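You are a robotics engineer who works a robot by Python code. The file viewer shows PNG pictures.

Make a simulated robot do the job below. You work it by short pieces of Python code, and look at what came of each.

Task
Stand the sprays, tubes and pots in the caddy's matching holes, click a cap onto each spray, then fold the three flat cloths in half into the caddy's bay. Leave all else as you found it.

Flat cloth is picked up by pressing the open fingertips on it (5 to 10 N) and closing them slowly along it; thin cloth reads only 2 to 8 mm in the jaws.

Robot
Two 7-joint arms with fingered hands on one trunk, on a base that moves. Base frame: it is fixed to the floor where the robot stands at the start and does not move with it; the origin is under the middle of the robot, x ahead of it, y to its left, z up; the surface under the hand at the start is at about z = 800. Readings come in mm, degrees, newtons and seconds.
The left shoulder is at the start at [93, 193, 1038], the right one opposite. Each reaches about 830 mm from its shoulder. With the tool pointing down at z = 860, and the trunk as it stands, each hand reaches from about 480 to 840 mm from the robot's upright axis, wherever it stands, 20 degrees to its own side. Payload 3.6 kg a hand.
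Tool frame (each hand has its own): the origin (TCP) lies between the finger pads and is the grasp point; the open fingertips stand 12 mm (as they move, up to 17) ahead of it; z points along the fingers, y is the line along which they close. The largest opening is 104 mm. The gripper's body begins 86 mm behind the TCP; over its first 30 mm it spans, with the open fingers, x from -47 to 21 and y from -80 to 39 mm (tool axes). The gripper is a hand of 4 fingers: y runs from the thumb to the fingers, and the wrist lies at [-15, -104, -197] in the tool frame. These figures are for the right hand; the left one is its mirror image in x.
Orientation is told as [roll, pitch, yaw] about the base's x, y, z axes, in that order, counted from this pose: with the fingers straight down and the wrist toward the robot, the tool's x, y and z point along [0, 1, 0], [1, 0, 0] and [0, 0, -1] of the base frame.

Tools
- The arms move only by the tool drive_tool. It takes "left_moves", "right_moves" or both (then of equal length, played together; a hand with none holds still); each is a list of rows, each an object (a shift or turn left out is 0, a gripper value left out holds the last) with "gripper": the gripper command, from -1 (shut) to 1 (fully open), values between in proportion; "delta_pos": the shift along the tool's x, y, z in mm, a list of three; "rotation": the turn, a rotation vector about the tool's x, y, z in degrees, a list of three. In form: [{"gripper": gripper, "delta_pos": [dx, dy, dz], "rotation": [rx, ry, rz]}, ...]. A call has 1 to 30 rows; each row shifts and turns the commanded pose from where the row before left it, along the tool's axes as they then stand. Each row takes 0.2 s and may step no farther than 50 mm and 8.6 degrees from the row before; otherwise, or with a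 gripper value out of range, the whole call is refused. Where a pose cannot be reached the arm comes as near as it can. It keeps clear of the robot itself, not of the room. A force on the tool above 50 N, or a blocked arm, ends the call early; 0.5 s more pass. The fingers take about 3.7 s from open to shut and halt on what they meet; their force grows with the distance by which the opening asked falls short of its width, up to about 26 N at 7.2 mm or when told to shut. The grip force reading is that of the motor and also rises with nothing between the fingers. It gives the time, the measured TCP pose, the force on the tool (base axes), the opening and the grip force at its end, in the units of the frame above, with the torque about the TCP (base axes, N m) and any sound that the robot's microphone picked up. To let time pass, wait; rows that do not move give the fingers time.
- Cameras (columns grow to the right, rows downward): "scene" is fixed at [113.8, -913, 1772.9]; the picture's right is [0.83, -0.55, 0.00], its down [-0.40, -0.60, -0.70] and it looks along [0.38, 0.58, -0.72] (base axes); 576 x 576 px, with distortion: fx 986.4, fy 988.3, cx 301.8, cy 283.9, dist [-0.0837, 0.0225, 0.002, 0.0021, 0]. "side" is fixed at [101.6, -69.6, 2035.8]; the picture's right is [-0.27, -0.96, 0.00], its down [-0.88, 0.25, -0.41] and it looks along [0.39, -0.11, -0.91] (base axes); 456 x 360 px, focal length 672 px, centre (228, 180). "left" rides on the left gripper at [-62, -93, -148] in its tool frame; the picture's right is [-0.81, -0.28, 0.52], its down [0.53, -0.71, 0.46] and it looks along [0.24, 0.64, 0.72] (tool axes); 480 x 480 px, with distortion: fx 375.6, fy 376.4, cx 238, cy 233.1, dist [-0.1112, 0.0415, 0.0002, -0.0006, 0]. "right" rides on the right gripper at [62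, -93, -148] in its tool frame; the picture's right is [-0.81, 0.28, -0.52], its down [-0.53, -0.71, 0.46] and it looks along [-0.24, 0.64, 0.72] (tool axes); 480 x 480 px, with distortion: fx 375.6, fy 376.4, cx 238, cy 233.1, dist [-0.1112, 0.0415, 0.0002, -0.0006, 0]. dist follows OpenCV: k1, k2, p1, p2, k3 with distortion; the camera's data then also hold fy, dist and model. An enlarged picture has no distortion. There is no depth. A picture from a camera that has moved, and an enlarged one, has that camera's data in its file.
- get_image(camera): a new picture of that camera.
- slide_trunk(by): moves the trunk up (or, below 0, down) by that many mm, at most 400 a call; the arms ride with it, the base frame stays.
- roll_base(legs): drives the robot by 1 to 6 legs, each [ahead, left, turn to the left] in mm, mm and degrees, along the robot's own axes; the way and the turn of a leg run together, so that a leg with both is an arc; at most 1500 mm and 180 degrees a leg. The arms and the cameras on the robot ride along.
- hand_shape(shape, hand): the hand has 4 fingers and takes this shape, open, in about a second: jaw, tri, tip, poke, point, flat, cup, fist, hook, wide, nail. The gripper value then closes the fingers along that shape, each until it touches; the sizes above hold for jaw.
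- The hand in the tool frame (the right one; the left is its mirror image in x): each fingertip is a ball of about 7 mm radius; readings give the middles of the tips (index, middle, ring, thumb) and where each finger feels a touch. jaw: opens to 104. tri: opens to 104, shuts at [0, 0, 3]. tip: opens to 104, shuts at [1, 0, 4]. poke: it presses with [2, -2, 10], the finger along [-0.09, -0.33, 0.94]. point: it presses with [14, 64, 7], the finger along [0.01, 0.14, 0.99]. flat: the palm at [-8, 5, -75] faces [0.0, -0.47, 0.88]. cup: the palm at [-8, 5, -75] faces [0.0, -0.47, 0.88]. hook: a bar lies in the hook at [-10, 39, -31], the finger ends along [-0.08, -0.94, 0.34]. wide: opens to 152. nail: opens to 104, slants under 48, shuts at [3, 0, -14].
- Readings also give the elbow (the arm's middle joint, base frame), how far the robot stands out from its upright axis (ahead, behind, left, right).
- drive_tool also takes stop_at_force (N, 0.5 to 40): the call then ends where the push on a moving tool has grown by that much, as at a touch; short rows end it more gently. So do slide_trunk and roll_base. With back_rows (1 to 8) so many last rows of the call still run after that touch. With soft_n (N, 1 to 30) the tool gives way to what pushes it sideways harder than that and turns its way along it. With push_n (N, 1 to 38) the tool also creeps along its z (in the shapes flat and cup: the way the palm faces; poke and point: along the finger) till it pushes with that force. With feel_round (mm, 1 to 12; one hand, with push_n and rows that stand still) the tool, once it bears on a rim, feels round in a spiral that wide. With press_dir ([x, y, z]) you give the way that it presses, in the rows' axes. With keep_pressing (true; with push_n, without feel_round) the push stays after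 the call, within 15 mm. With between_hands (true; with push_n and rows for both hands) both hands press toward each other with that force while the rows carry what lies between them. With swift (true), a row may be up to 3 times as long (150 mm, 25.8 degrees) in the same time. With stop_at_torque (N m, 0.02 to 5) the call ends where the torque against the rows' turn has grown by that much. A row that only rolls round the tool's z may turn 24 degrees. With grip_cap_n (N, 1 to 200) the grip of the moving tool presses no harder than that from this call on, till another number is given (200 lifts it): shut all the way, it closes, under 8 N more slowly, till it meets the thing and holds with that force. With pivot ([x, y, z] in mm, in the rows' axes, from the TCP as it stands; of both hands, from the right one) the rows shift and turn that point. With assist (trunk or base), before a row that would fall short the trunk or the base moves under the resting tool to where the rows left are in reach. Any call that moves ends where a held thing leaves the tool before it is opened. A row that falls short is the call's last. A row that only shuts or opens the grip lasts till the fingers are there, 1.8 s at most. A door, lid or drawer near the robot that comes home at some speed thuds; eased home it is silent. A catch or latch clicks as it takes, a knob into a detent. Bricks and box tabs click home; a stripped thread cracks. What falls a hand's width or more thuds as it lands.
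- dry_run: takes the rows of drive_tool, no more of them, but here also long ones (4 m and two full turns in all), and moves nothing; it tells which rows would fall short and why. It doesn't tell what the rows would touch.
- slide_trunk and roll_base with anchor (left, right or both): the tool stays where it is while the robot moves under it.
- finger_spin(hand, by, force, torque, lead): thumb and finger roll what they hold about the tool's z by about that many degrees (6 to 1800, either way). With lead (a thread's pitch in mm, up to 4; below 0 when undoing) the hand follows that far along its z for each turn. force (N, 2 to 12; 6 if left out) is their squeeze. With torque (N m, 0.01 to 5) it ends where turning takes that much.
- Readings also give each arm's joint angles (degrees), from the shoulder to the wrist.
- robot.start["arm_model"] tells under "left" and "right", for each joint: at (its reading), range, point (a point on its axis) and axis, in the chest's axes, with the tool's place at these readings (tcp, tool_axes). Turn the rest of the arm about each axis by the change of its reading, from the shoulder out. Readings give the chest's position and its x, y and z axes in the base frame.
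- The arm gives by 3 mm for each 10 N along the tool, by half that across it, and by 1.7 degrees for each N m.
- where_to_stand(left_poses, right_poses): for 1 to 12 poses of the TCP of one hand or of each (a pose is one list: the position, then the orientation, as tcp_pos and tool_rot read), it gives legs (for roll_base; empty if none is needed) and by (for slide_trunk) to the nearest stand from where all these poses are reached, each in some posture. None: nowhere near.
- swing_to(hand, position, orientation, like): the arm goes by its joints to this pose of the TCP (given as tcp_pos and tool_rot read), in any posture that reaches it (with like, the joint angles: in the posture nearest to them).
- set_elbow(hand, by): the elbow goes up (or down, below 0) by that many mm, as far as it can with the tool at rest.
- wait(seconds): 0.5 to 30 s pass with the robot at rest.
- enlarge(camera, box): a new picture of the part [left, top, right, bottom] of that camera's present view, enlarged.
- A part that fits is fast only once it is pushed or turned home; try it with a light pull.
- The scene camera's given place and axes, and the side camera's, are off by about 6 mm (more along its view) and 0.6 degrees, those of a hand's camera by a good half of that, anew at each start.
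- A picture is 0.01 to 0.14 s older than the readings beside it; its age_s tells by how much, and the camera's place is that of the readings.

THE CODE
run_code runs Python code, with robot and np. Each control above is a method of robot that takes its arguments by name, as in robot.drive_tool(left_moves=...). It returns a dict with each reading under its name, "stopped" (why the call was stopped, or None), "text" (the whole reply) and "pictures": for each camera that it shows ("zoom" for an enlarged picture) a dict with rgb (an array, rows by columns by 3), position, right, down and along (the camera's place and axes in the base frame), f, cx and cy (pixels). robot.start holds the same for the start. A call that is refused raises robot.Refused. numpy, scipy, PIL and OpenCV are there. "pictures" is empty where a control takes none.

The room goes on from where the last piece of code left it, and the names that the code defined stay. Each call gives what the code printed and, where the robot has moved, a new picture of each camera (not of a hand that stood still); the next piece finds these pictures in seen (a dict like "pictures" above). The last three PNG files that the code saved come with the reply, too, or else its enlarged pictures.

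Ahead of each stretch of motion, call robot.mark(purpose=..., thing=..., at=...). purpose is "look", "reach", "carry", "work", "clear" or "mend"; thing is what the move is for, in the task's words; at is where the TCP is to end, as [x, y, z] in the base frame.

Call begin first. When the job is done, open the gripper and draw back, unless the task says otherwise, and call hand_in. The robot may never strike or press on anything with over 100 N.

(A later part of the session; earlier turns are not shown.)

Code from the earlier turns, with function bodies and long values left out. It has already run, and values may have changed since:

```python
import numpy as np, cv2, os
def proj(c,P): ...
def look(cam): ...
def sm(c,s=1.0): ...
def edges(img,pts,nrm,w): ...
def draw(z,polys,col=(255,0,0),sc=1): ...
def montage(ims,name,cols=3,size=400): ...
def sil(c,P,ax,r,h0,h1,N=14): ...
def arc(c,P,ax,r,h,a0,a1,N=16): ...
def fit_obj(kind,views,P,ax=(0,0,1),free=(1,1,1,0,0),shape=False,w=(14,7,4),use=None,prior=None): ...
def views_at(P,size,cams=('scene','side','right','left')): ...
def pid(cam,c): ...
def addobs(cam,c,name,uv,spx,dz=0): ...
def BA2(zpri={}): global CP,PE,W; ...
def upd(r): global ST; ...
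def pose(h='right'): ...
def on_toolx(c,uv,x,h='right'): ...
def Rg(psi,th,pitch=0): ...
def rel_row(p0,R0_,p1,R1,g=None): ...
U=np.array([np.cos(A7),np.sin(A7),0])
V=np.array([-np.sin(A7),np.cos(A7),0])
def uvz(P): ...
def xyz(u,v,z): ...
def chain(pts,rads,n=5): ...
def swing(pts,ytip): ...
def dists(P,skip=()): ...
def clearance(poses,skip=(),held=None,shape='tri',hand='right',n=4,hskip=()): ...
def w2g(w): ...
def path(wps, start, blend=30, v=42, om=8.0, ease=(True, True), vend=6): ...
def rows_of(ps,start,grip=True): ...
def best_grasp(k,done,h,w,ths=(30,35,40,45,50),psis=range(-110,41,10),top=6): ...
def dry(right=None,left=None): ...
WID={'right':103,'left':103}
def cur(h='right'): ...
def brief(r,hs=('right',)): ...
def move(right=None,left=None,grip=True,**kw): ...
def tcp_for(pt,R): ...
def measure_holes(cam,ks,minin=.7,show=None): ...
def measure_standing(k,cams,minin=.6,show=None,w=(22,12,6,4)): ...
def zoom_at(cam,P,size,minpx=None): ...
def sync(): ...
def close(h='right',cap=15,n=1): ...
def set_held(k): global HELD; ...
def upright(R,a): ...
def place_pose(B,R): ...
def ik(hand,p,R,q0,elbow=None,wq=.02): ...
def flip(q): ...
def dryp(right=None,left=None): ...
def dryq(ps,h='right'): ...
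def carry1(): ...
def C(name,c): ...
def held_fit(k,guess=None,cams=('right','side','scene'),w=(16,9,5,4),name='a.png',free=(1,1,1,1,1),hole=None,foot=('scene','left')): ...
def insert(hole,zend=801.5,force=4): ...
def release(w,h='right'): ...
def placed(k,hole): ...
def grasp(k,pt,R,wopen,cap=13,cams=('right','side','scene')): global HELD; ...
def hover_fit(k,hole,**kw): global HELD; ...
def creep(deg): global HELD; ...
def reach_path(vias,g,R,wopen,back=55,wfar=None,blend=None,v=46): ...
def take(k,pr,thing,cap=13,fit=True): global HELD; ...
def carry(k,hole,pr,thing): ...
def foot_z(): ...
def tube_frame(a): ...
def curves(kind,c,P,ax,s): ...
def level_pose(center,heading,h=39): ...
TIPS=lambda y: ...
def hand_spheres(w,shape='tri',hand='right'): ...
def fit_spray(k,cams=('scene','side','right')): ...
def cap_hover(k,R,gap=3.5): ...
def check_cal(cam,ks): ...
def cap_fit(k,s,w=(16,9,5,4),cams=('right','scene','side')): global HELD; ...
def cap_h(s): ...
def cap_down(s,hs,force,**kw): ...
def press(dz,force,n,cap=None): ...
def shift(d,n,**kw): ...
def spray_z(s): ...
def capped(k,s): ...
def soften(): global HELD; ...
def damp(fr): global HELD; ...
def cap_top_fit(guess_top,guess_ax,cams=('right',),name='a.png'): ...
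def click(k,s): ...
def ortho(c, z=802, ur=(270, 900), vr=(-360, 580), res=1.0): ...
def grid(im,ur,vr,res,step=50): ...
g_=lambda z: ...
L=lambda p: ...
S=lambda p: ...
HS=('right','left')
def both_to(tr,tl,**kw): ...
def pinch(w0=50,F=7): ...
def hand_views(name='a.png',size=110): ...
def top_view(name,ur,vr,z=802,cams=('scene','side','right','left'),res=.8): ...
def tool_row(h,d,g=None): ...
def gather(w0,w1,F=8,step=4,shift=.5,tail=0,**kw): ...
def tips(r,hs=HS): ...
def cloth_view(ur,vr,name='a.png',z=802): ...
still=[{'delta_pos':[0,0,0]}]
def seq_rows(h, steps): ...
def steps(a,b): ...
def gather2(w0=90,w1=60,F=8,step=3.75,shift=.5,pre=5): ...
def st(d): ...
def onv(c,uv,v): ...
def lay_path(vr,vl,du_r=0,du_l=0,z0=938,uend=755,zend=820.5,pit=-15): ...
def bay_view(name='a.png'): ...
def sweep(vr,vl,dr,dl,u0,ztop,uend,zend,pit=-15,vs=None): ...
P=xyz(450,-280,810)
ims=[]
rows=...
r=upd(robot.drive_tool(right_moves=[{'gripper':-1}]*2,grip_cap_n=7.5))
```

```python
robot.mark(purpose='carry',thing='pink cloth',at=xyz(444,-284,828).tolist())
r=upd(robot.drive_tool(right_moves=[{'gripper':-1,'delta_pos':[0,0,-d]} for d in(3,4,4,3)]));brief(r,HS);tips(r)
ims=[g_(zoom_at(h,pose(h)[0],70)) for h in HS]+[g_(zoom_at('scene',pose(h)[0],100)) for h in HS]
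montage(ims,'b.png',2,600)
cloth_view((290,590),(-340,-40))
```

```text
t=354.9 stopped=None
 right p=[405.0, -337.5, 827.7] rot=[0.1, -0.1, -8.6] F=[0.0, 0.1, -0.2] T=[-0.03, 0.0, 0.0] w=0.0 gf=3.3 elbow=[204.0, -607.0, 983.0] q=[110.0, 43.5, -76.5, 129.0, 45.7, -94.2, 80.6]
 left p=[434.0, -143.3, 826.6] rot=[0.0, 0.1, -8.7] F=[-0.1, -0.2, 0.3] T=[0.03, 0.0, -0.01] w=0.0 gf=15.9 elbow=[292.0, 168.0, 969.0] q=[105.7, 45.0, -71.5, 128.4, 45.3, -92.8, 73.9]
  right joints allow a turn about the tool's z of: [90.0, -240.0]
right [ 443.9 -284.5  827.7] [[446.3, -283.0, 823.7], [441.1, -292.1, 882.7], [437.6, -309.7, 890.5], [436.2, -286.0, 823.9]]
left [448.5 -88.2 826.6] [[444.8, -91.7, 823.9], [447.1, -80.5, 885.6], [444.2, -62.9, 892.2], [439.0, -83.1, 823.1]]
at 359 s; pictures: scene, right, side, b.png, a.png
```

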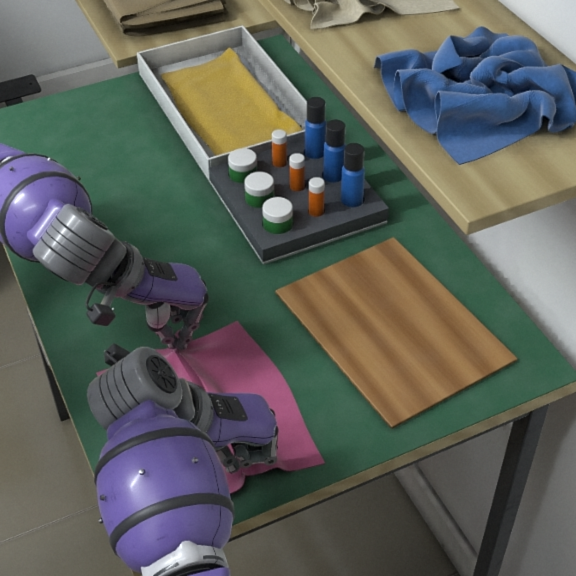

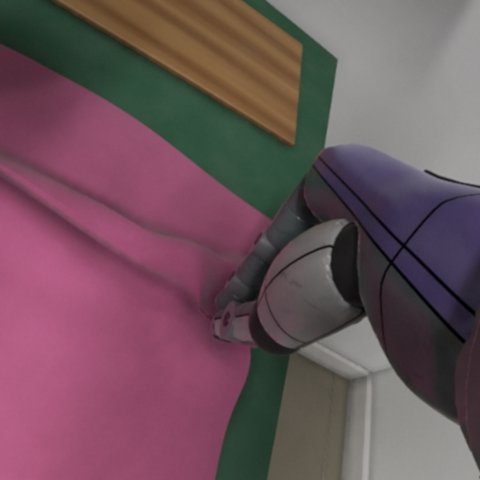

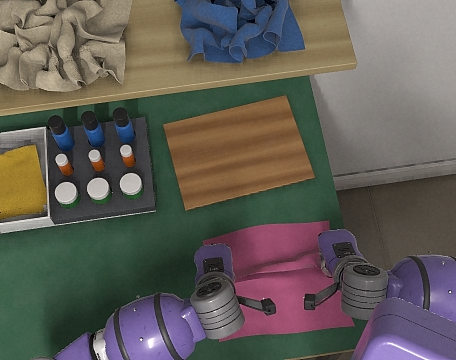

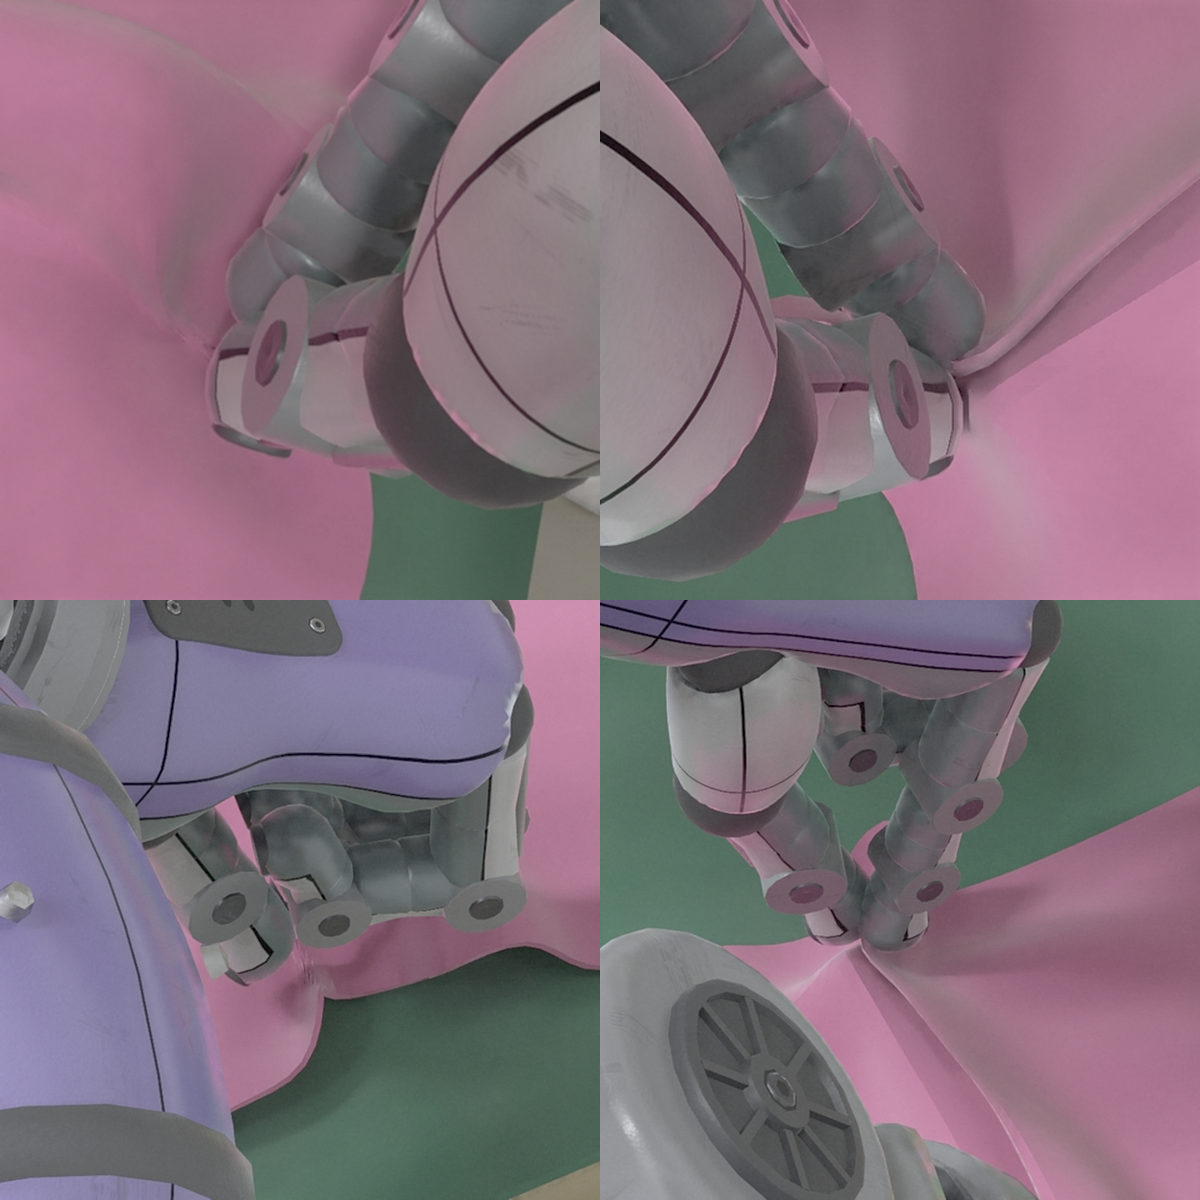

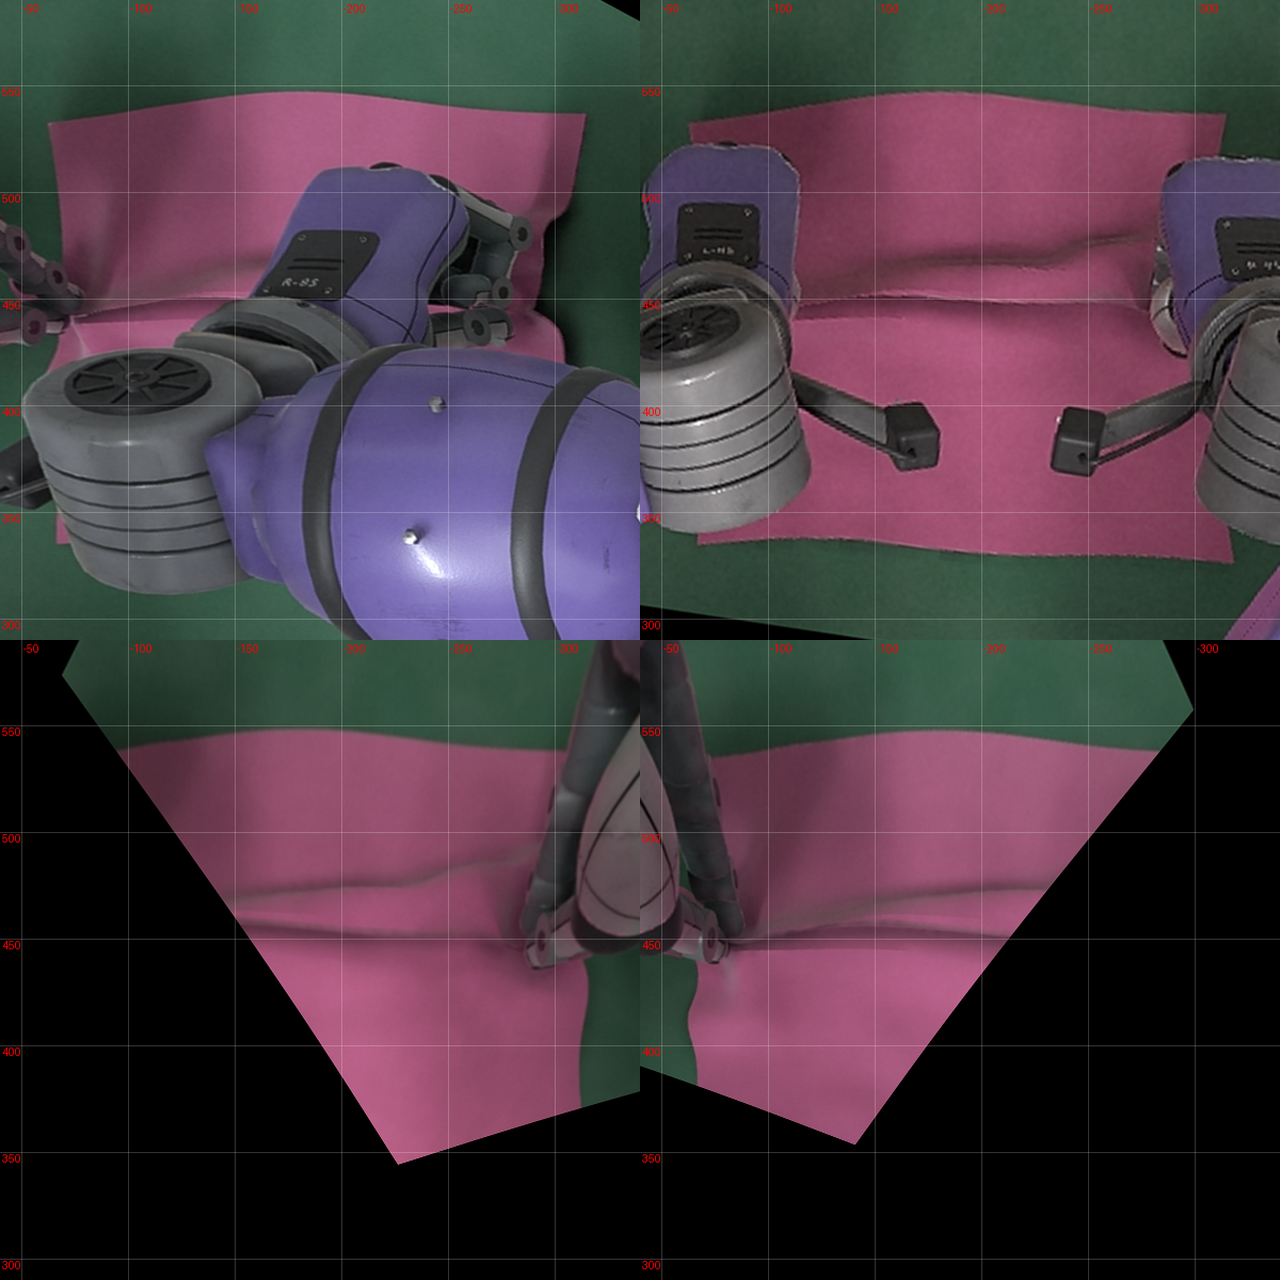

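```python
robot.mark(purpose='mend',thing='pink cloth',at=xyz(445.5,-282,812).tolist())
steps_=[(np.array([0,0,1.]),1.5,36),(U*.8+V*1,1.5,36)]+[(U*.3+V*.3+[0,0,.3],0,36)]*4+[(np.array([0,0,-d]),0,None) for d in(5,6,4)]
r=upd(robot.drive_tool(right_moves=seq_rows('right',steps_),grip_cap_n=7.5));brief(r);tips(r,('right',))
r=upd(robot.drive_tool(right_moves=[{'delta_pos':[0,0,1.5]}]+still*6,push_n=8));brief(r);tips(r,('right',))
ims=[g_(zoom_at(h,pose(h)[0],90)) for h in HS]+[g_(zoom_at('scene',pose(h)[0],110)) for h in HS]
montage(ims,'b.png',2,600)
```

```text
t=362.0 stopped=None
 right p=[407.9, -335.6, 814.7] rot=[0.2, 2.9, -8.7] F=[-0.1, 0.0, 0.3] T=[-0.02, 0.04, 0.0] w=38.6 gf=3.8 elbow=[206.0, -603.0, 977.0] q=[108.8, 42.5, -76.4, 126.0, 47.2, -93.2, 79.2]
  right joints allow a turn about the tool's z of: [100.0, -230.0]
right [ 446.5 -282.2  814.7] [[471.8, -282.4, 809.5], [444.9, -290.8, 863.4], [442.1, -307.4, 871.2], [419.6, -281.5, 813.1]]
t=363.7 stopped=None
 right p=[408.6, -334.9, 812.4] rot=[0.3, 2.3, -8.7] F=[0.4, 0.7, 8.8] T=[0.0, -0.14, 0.01] w=23.5 gf=0.6 elbow=[206.0, -603.0, 975.0] q=[108.3, 42.6, -76.6, 126.1, 46.1, -92.8, 79.5]
  left_mean force: [-0.15, -0.18, 0.35]
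  right_mean force: [0.58, -0.17, 8.74]
  right joints allow a turn about the tool's z of: [100.0, -230.0]
right [ 447.1 -281.4  812.4] [[462.7, -280.4, 808.5], [444.7, -290.5, 862.9], [442.6, -306.6, 869.6], [426.0, -281.0, 810.1]]
at 364 s; pictures: scene, right, side, b.png
```

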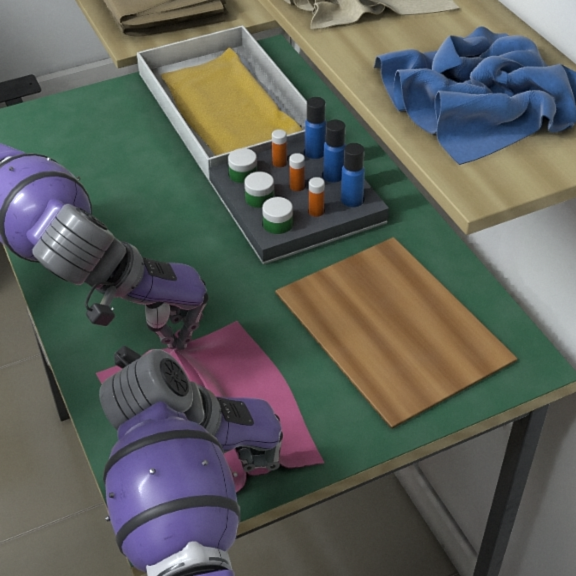

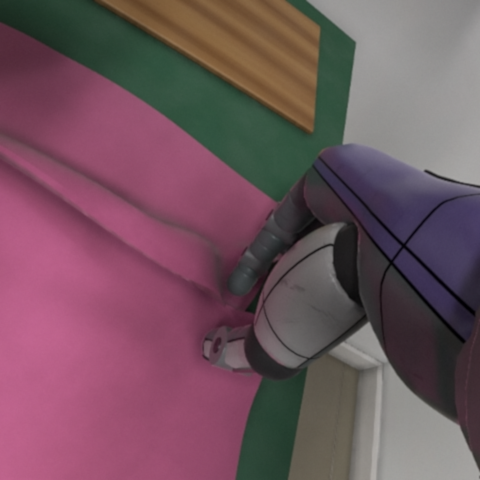

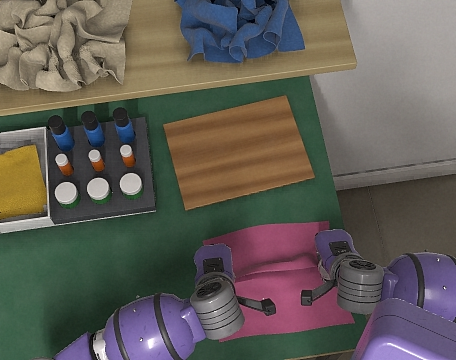

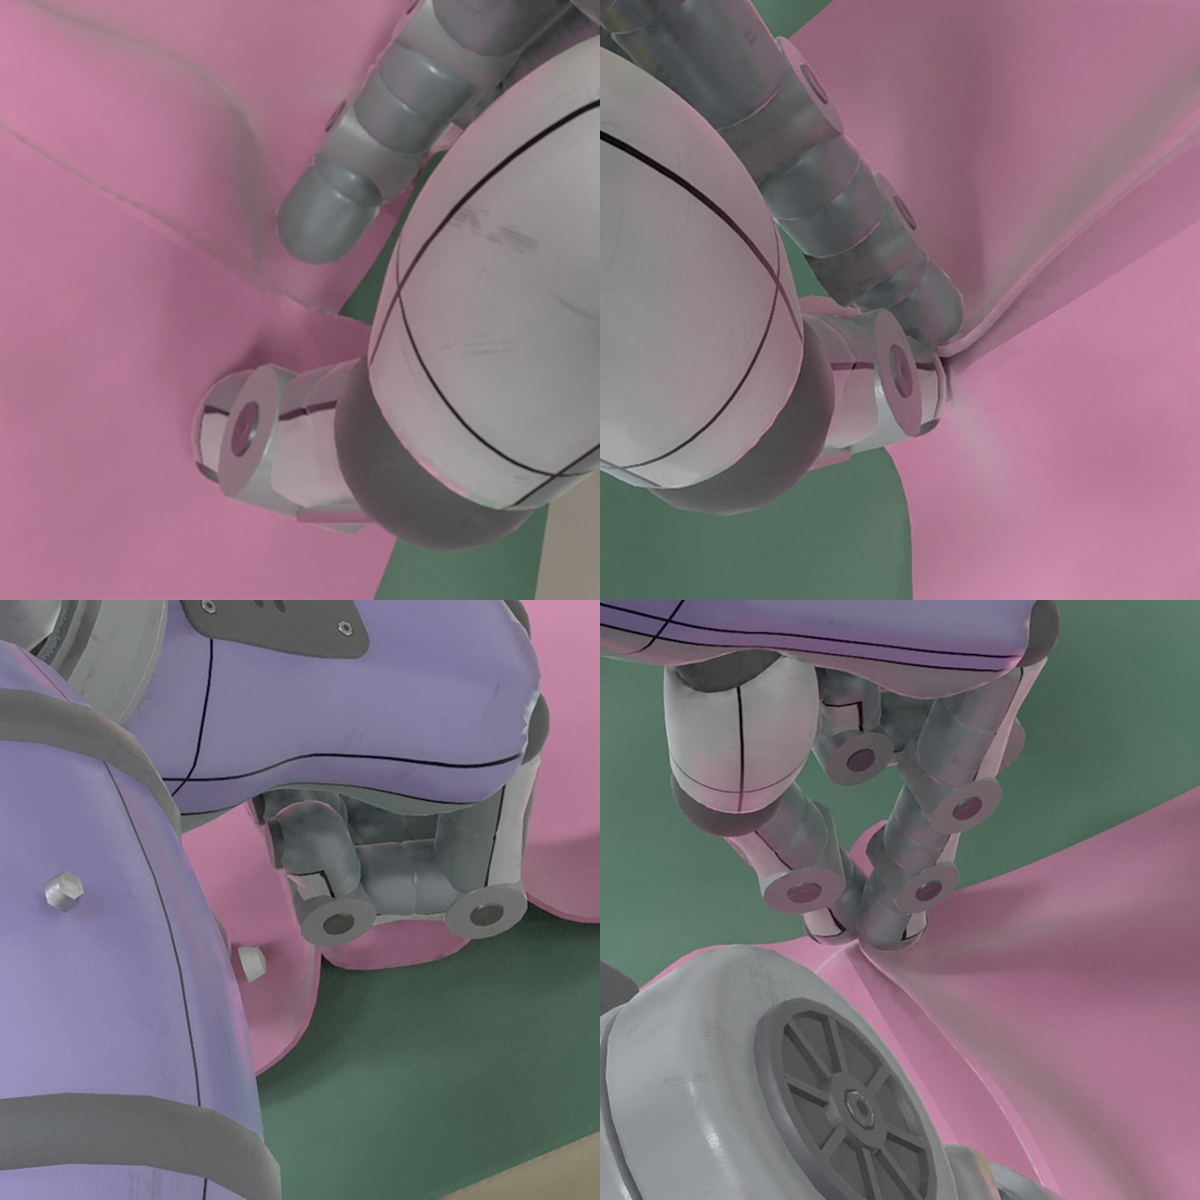

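```python
robot.mark(purpose='work',thing='pink cloth',at=xyz(446,-282,811).tolist())
rows=[{'delta_pos':[0,0,.5],'rotation':[-1.8,0,0]}]+still*1+[{'gripper':-1,'delta_pos':[0,0,.4]}]*5
r=upd(robot.drive_tool(right_moves=rows,push_n=8,grip_cap_n=7.5));brief(r);tips(r,('right',))
ims=[g_(zoom_at(h,pose(h)[0],90)) for h in HS]+[g_(zoom_at('scene',pose(h)[0],110)) for h in HS]
montage(ims,'b.png',2,600)
```

```text
t=365.7 stopped=None
 right p=[409.1, -335.9, 810.9] rot=[0.1, 0.6, -8.8] F=[2.0, -1.8, 10.1] T=[-0.04, -0.04, -0.04] w=15.7 gf=7.2 elbow=[204.0, -604.0, 973.0] q=[107.8, 42.7, -77.1, 127.1, 43.7, -93.0, 80.2]
  right joints allow a turn about the tool's z of: [90.0, -240.0]
right [ 447.7 -282.4  810.9] [[455.1, -281.8, 809.0], [444.3, -291.1, 869.2], [442.3, -307.2, 876.8], [438.9, -281.0, 810.4]]
at 366 s; pictures: scene, right, side, b.png
```

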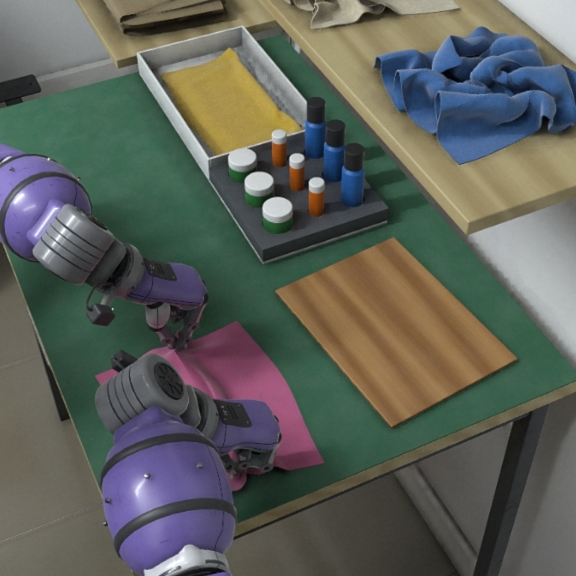

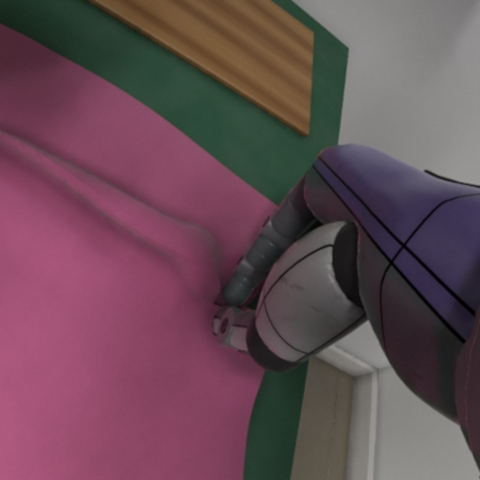

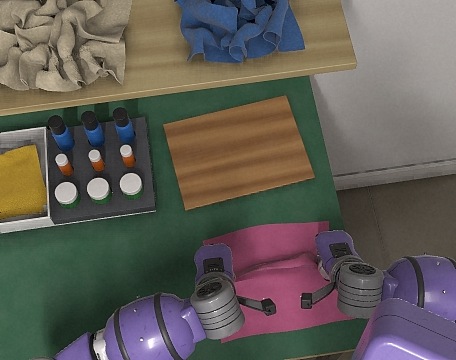

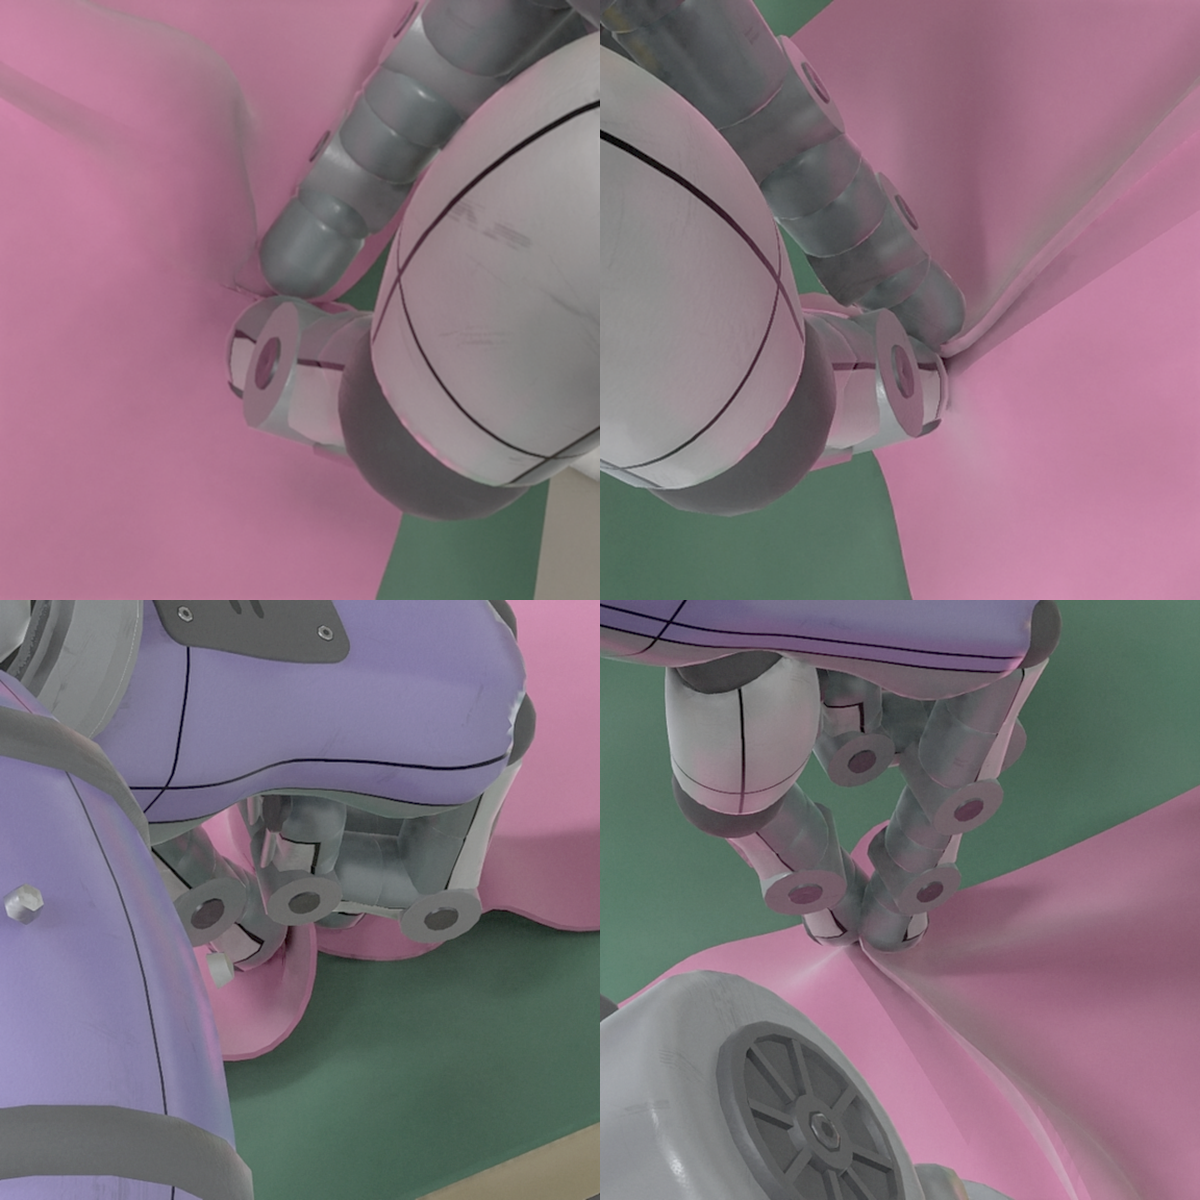

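```python
robot.mark(purpose='carry',thing='pink cloth',at=xyz(447,-283,840).tolist())
r=upd(robot.drive_tool(right_moves=[{'gripper':-1}],push_n=5,grip_cap_n=13));brief(r);tips(r,('right',))
rr=[{'gripper':-1,'delta_pos':[0,0,-d]} for d in(3,5,7,8,7,5)]
rl=[{'delta_pos':[0,0,-d]} for d in(0,0,1,5,6,5)]
r=upd(robot.drive_tool(right_moves=rr,left_moves=rl));brief(r,HS);tips(r)
ims=[g_(zoom_at(h,pose(h)[0],90)) for h in HS]+[g_(zoom_at('scene',pose(h)[0],130)) for h in HS]
montage(ims,'b.png',2,600)
cloth_view((290,590),(-340,-40))
```

```text
t=366.4 stopped=None
 right p=[408.4, -336.0, 811.3] rot=[0.0, 0.8, -8.8] F=[1.7, -1.9, 6.5] T=[0.01, 0.01, 0.0] w=11.5 gf=12.9 elbow=[204.0, -604.0, 973.0] q=[107.9, 42.7, -77.0, 127.2, 44.0, -93.1, 80.1]
  right joints allow a turn about the tool's z of: [90.0, -240.0]
right [ 447.  -282.6  811.3] [[454.7, -280.9, 808.8], [445.9, -291.1, 870.6], [441.9, -307.3, 877.3], [440.1, -281.6, 810.1]]
t=368.1 stopped=None
 right p=[407.6, -335.3, 842.8] rot=[0.0, 1.2, -8.7] F=[0.3, 0.0, -0.1] T=[0.01, 0.07, 0.0] w=8.4 gf=13.0 elbow=[210.0, -602.0, 987.0] q=[110.9, 42.1, -73.6, 127.5, 49.1, -96.4, 79.0]
 left p=[434.0, -143.1, 843.9] rot=[0.0, 0.1, -8.8] F=[0.0, -0.1, 0.2] T=[0.02, 0.02, -0.03] w=0.0 gf=16.4 elbow=[295.0, 167.0, 977.0] q=[107.4, 44.7, -69.7, 128.6, 47.9, -94.6, 73.4]
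  left joints allow a turn about the tool's z of: [230.0, -100.0]
  right joints allow a turn about the tool's z of: [100.0, -230.0]
right [ 446.2 -282.   842.8] [[453.7, -279.1, 839.9], [445.5, -290.5, 902.1], [441.5, -306.7, 908.8], [438.5, -281.0, 842.1]]
left [448.4 -88.  843.9] [[445.8, -91.4, 841.8], [447.1, -80.3, 902.9], [444.2, -62.7, 909.5], [439.0, -82.9, 840.4]]
at 368 s; pictures: scene, right, left, side, b.png, a.png
```

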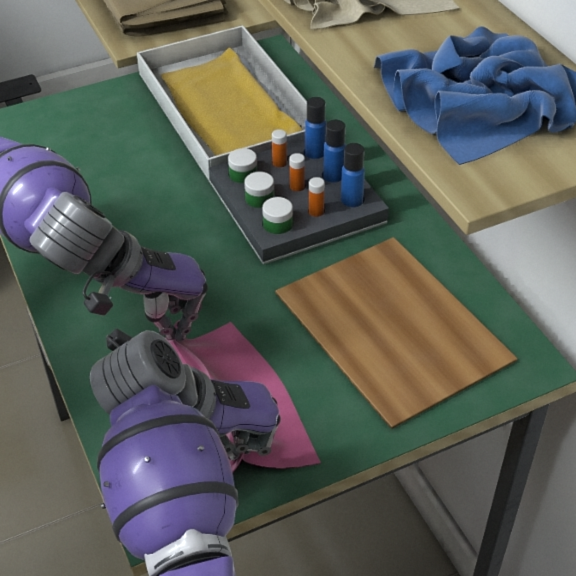

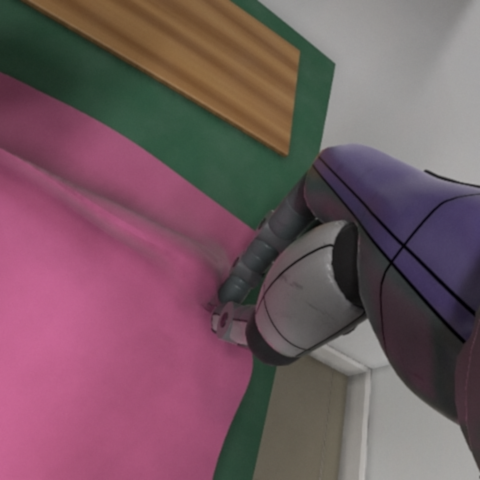

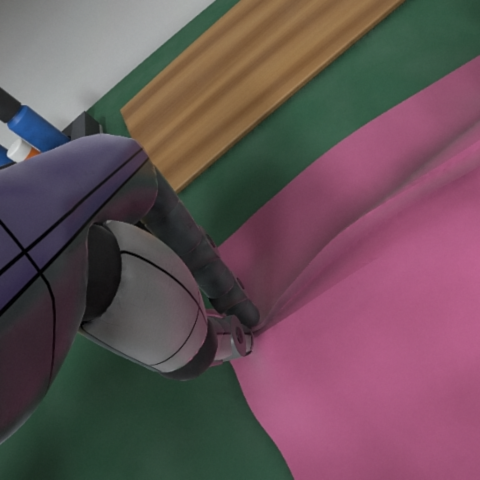

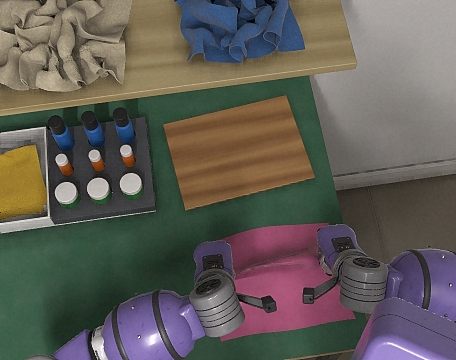

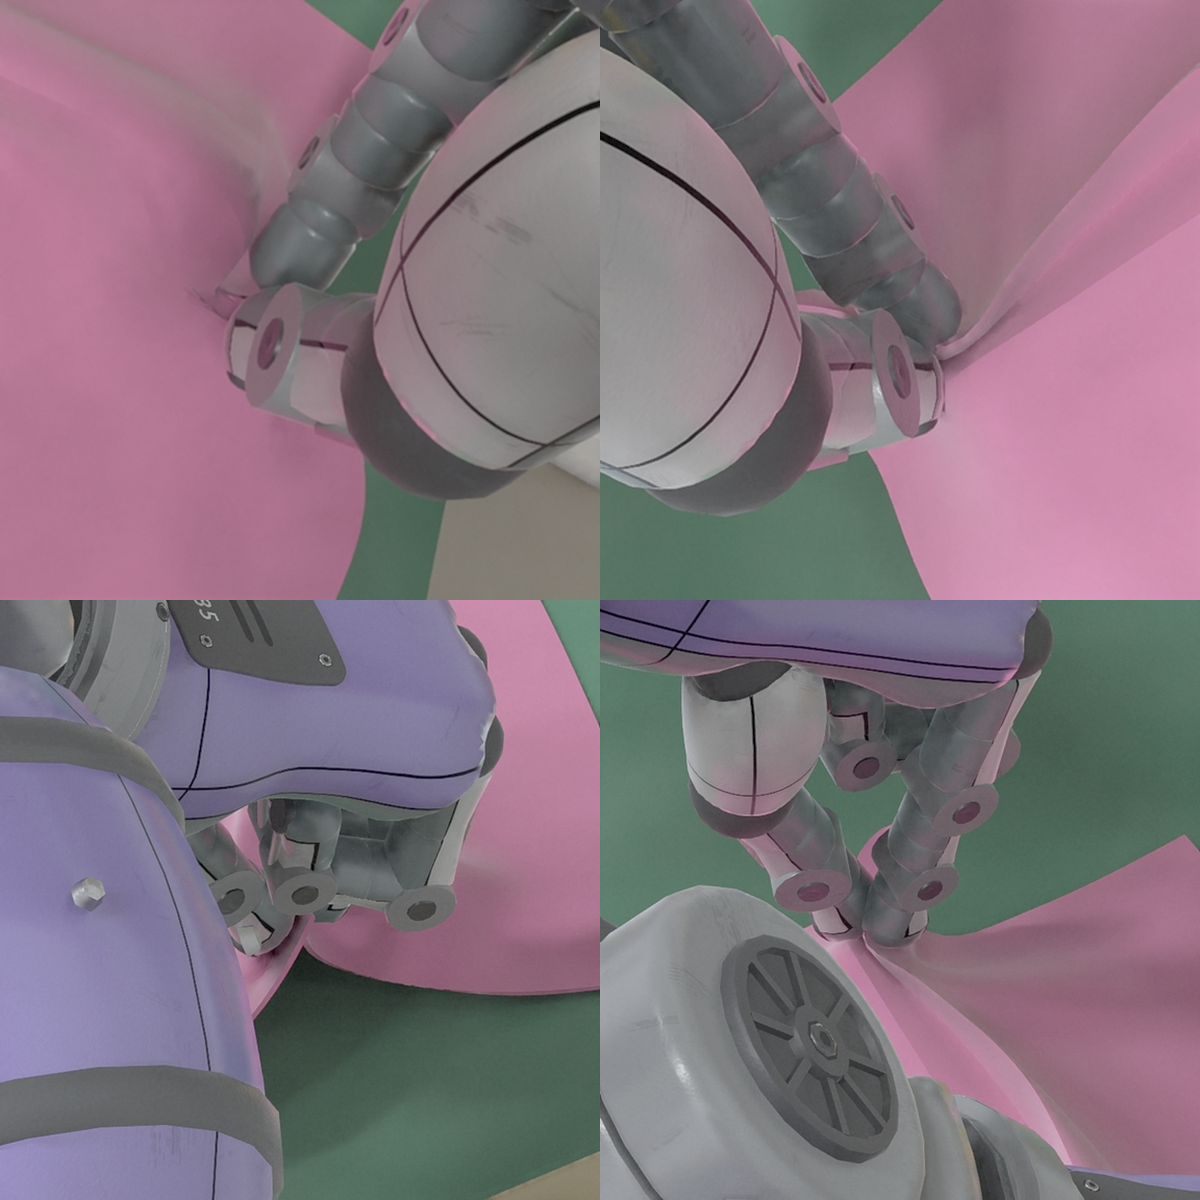

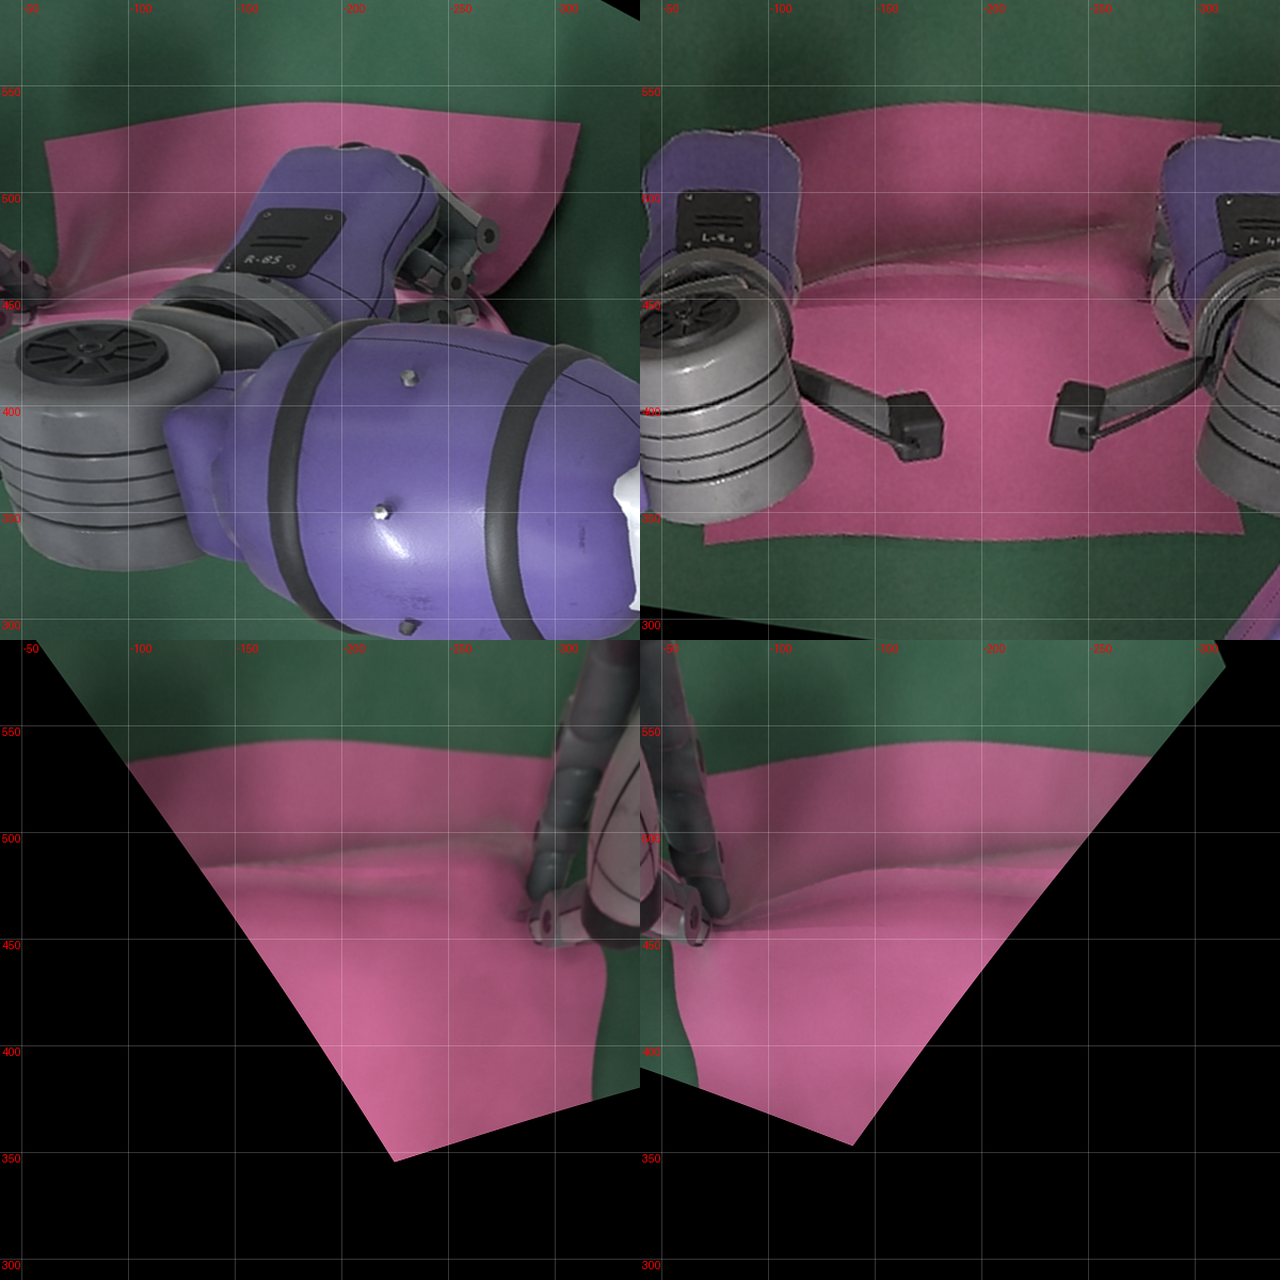

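```python
robot.mark(purpose='carry',thing='pink cloth',at=xyz(450,-282,958).tolist())
Rl=Rg(-7.5,0,-4)
a,b=both_to([(xyz(446,-282.3,900),Rg(-8.2,0,0),0),(xyz(449,-282.5,958),Rl,0)],[(xyz(450,-88,900),Rg(-8.2,0,-1),0),(xyz(455,-88,958),Rl,0)],blend=20,v=16,vend=4)
print(len(a),dryp(a,b))
r=move(a,b,grip=False);tips(r)
z1=zoom_at('scene',xyz(450,-190,880),340);z2=zoom_at('side',xyz(450,-190,880),340)
montage([z1['rgb'],z2['rgb'],g_(look('right')),g_(look('left'))],'a.png',2,640)
```

```text
every row is in reach
10 True
t=370.7 stopped=None
 right p=[410.6, -336.4, 957.8] rot=[-0.1, -3.8, -7.5] F=[0.2, -0.2, 0.1] T=[0.01, 0.06, 0.01] w=8.4 gf=12.9 elbow=[222.0, -596.0, 1044.0] q=[122.9, 40.2, -64.9, 126.6, 60.4, -104.1, 75.6]
 left p=[440.0, -144.3, 957.4] rot=[-0.1, -3.8, -7.5] F=[-0.3, -0.1, 0.1] T=[0.01, -0.01, -0.03] w=0.0 gf=15.6 elbow=[311.0, 155.0, 1040.0] q=[122.0, 42.2, -63.9, 126.3, 60.4, -102.4, 73.0]
  left joints allow a turn about the tool's z of: [220.0, -130.0]
  right joints allow a turn about the tool's z of: [120.0, -230.0]
right [ 449.3 -282.7  957.8] [[457.0, -279.6, 955.6], [443.6, -291.1, 1016.9], [439.4, -307.4, 1023.2], [442.2, -281.5, 956.3]]
left [454.5 -88.4 957.4] [[451.8, -91.6, 955.8], [449.0, -80.7, 1016.1], [445.3, -63.1, 1022.5], [445.7, -82.6, 954.8]]
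at 372 s; pictures: scene, right, left, side, a.png
```

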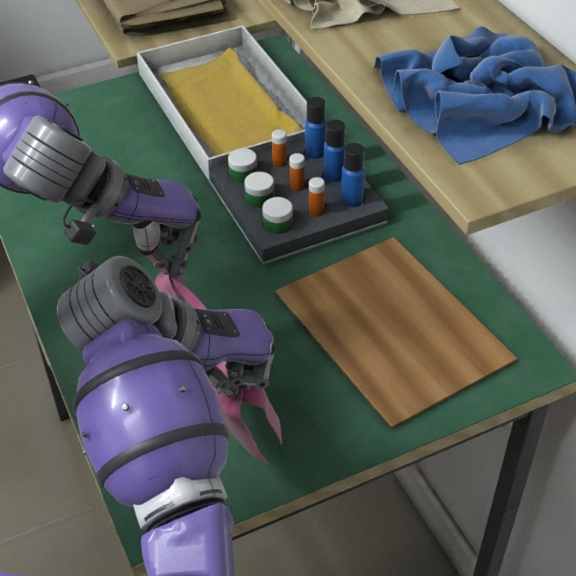

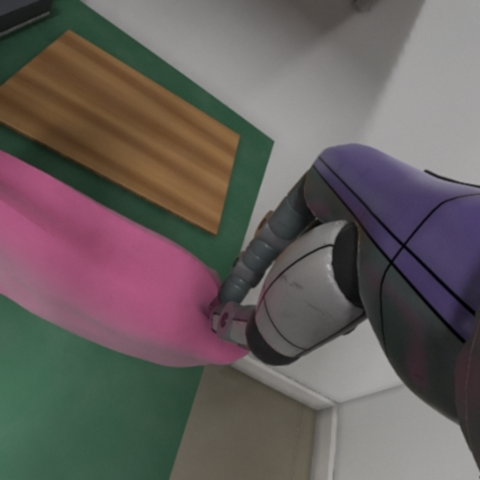

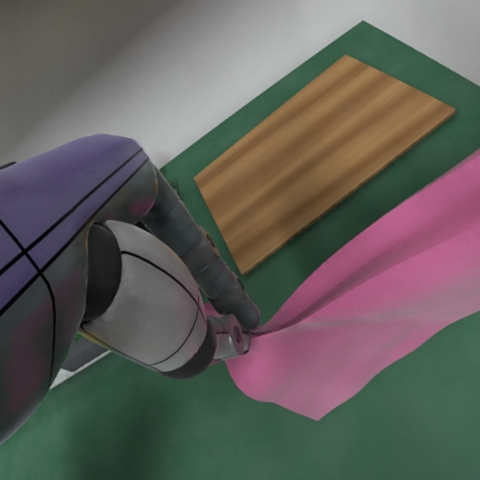

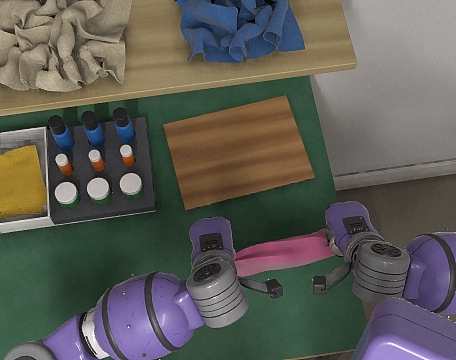

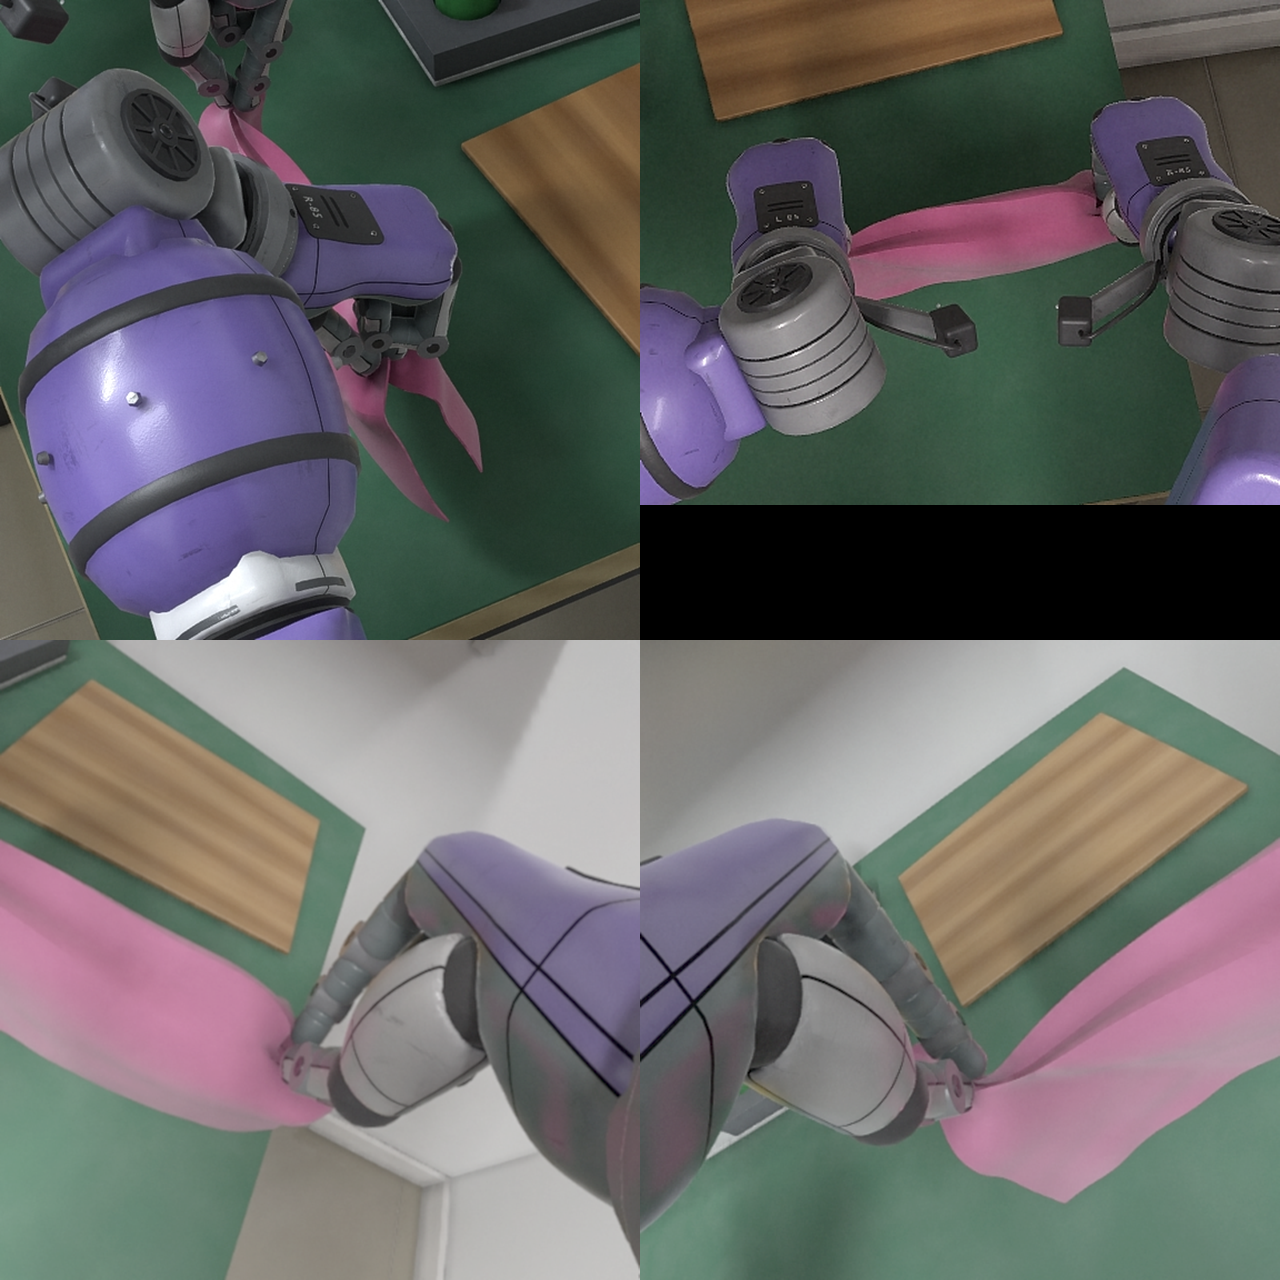

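```python
c=C('scene',z1)
for px in[(447,521),(482,472)]:
    print([onv(c,np.array(px)*576/640,v) for v in(-325,-315,-305)])
mid=(uvz(pose('right')[0])[1]+uvz(pose('left')[0])[1])/2
dv=381-mid;print(dv)
robot.mark(purpose='carry',thing='pink cloth',at=xyz(449,284,958).tolist())
r=upd(robot.roll_base(legs=[[0,float(dv),0]]));brief(r,HS);tips(r)
print(r['robot x, y, heading'])
z1=zoom_at('scene',xyz(560,380,870),440)
montage([z1['rgb'],look('side')['rgb'],g_(look('right')),g_(look('left'))],'a.png',2,640)
```

```text
[array([ 461.1, -325. ,  863.4]), array([ 465.2, -315. ,  847.4]), array([ 469.3, -305. ,  831.4])]
[array([ 481. , -325. ,  893.3]), array([ 485.4, -315. ,  877.9]), array([ 489.9, -305. ,  862.4])]
566.5449793698275
t=377.8 stopped=None
 right p=[481.9, 234.1, 957.9] rot=[-0.1, -3.8, -7.2] F=[0.3, 0.5, 0.1] T=[-0.06, 0.08, -0.04] w=8.4 gf=12.9 elbow=[295.0, -26.0, 1044.0] q=[122.9, 40.2, -64.8, 126.6, 60.4, -104.1, 75.5]
 left p=[510.7, 426.7, 957.3] rot=[-0.2, -3.9, -7.3] F=[-0.2, -0.2, 0.3] T=[0.03, 0.0, -0.02] w=0.0 gf=15.8 elbow=[380.0, 726.0, 1040.0] q=[121.9, 42.2, -63.8, 126.3, 60.4, -102.3, 73.0]
right [449.  292.3 957.9] [[456.7, 295.3, 955.7], [443.4, 283.8, 1017.0], [439.2, 267.5, 1023.3], [441.6, 294.6, 956.7]]
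left [453.6 486.9 957.3] [[450.9, 483.7, 955.7], [447.9, 494.8, 1016.0], [444.1, 512.3, 1022.3], [444.8, 492.8, 954.7]]
[-3.7, 384.6, -6.9]
at 378 s; pictures: scene, right, left, side, a.png
```

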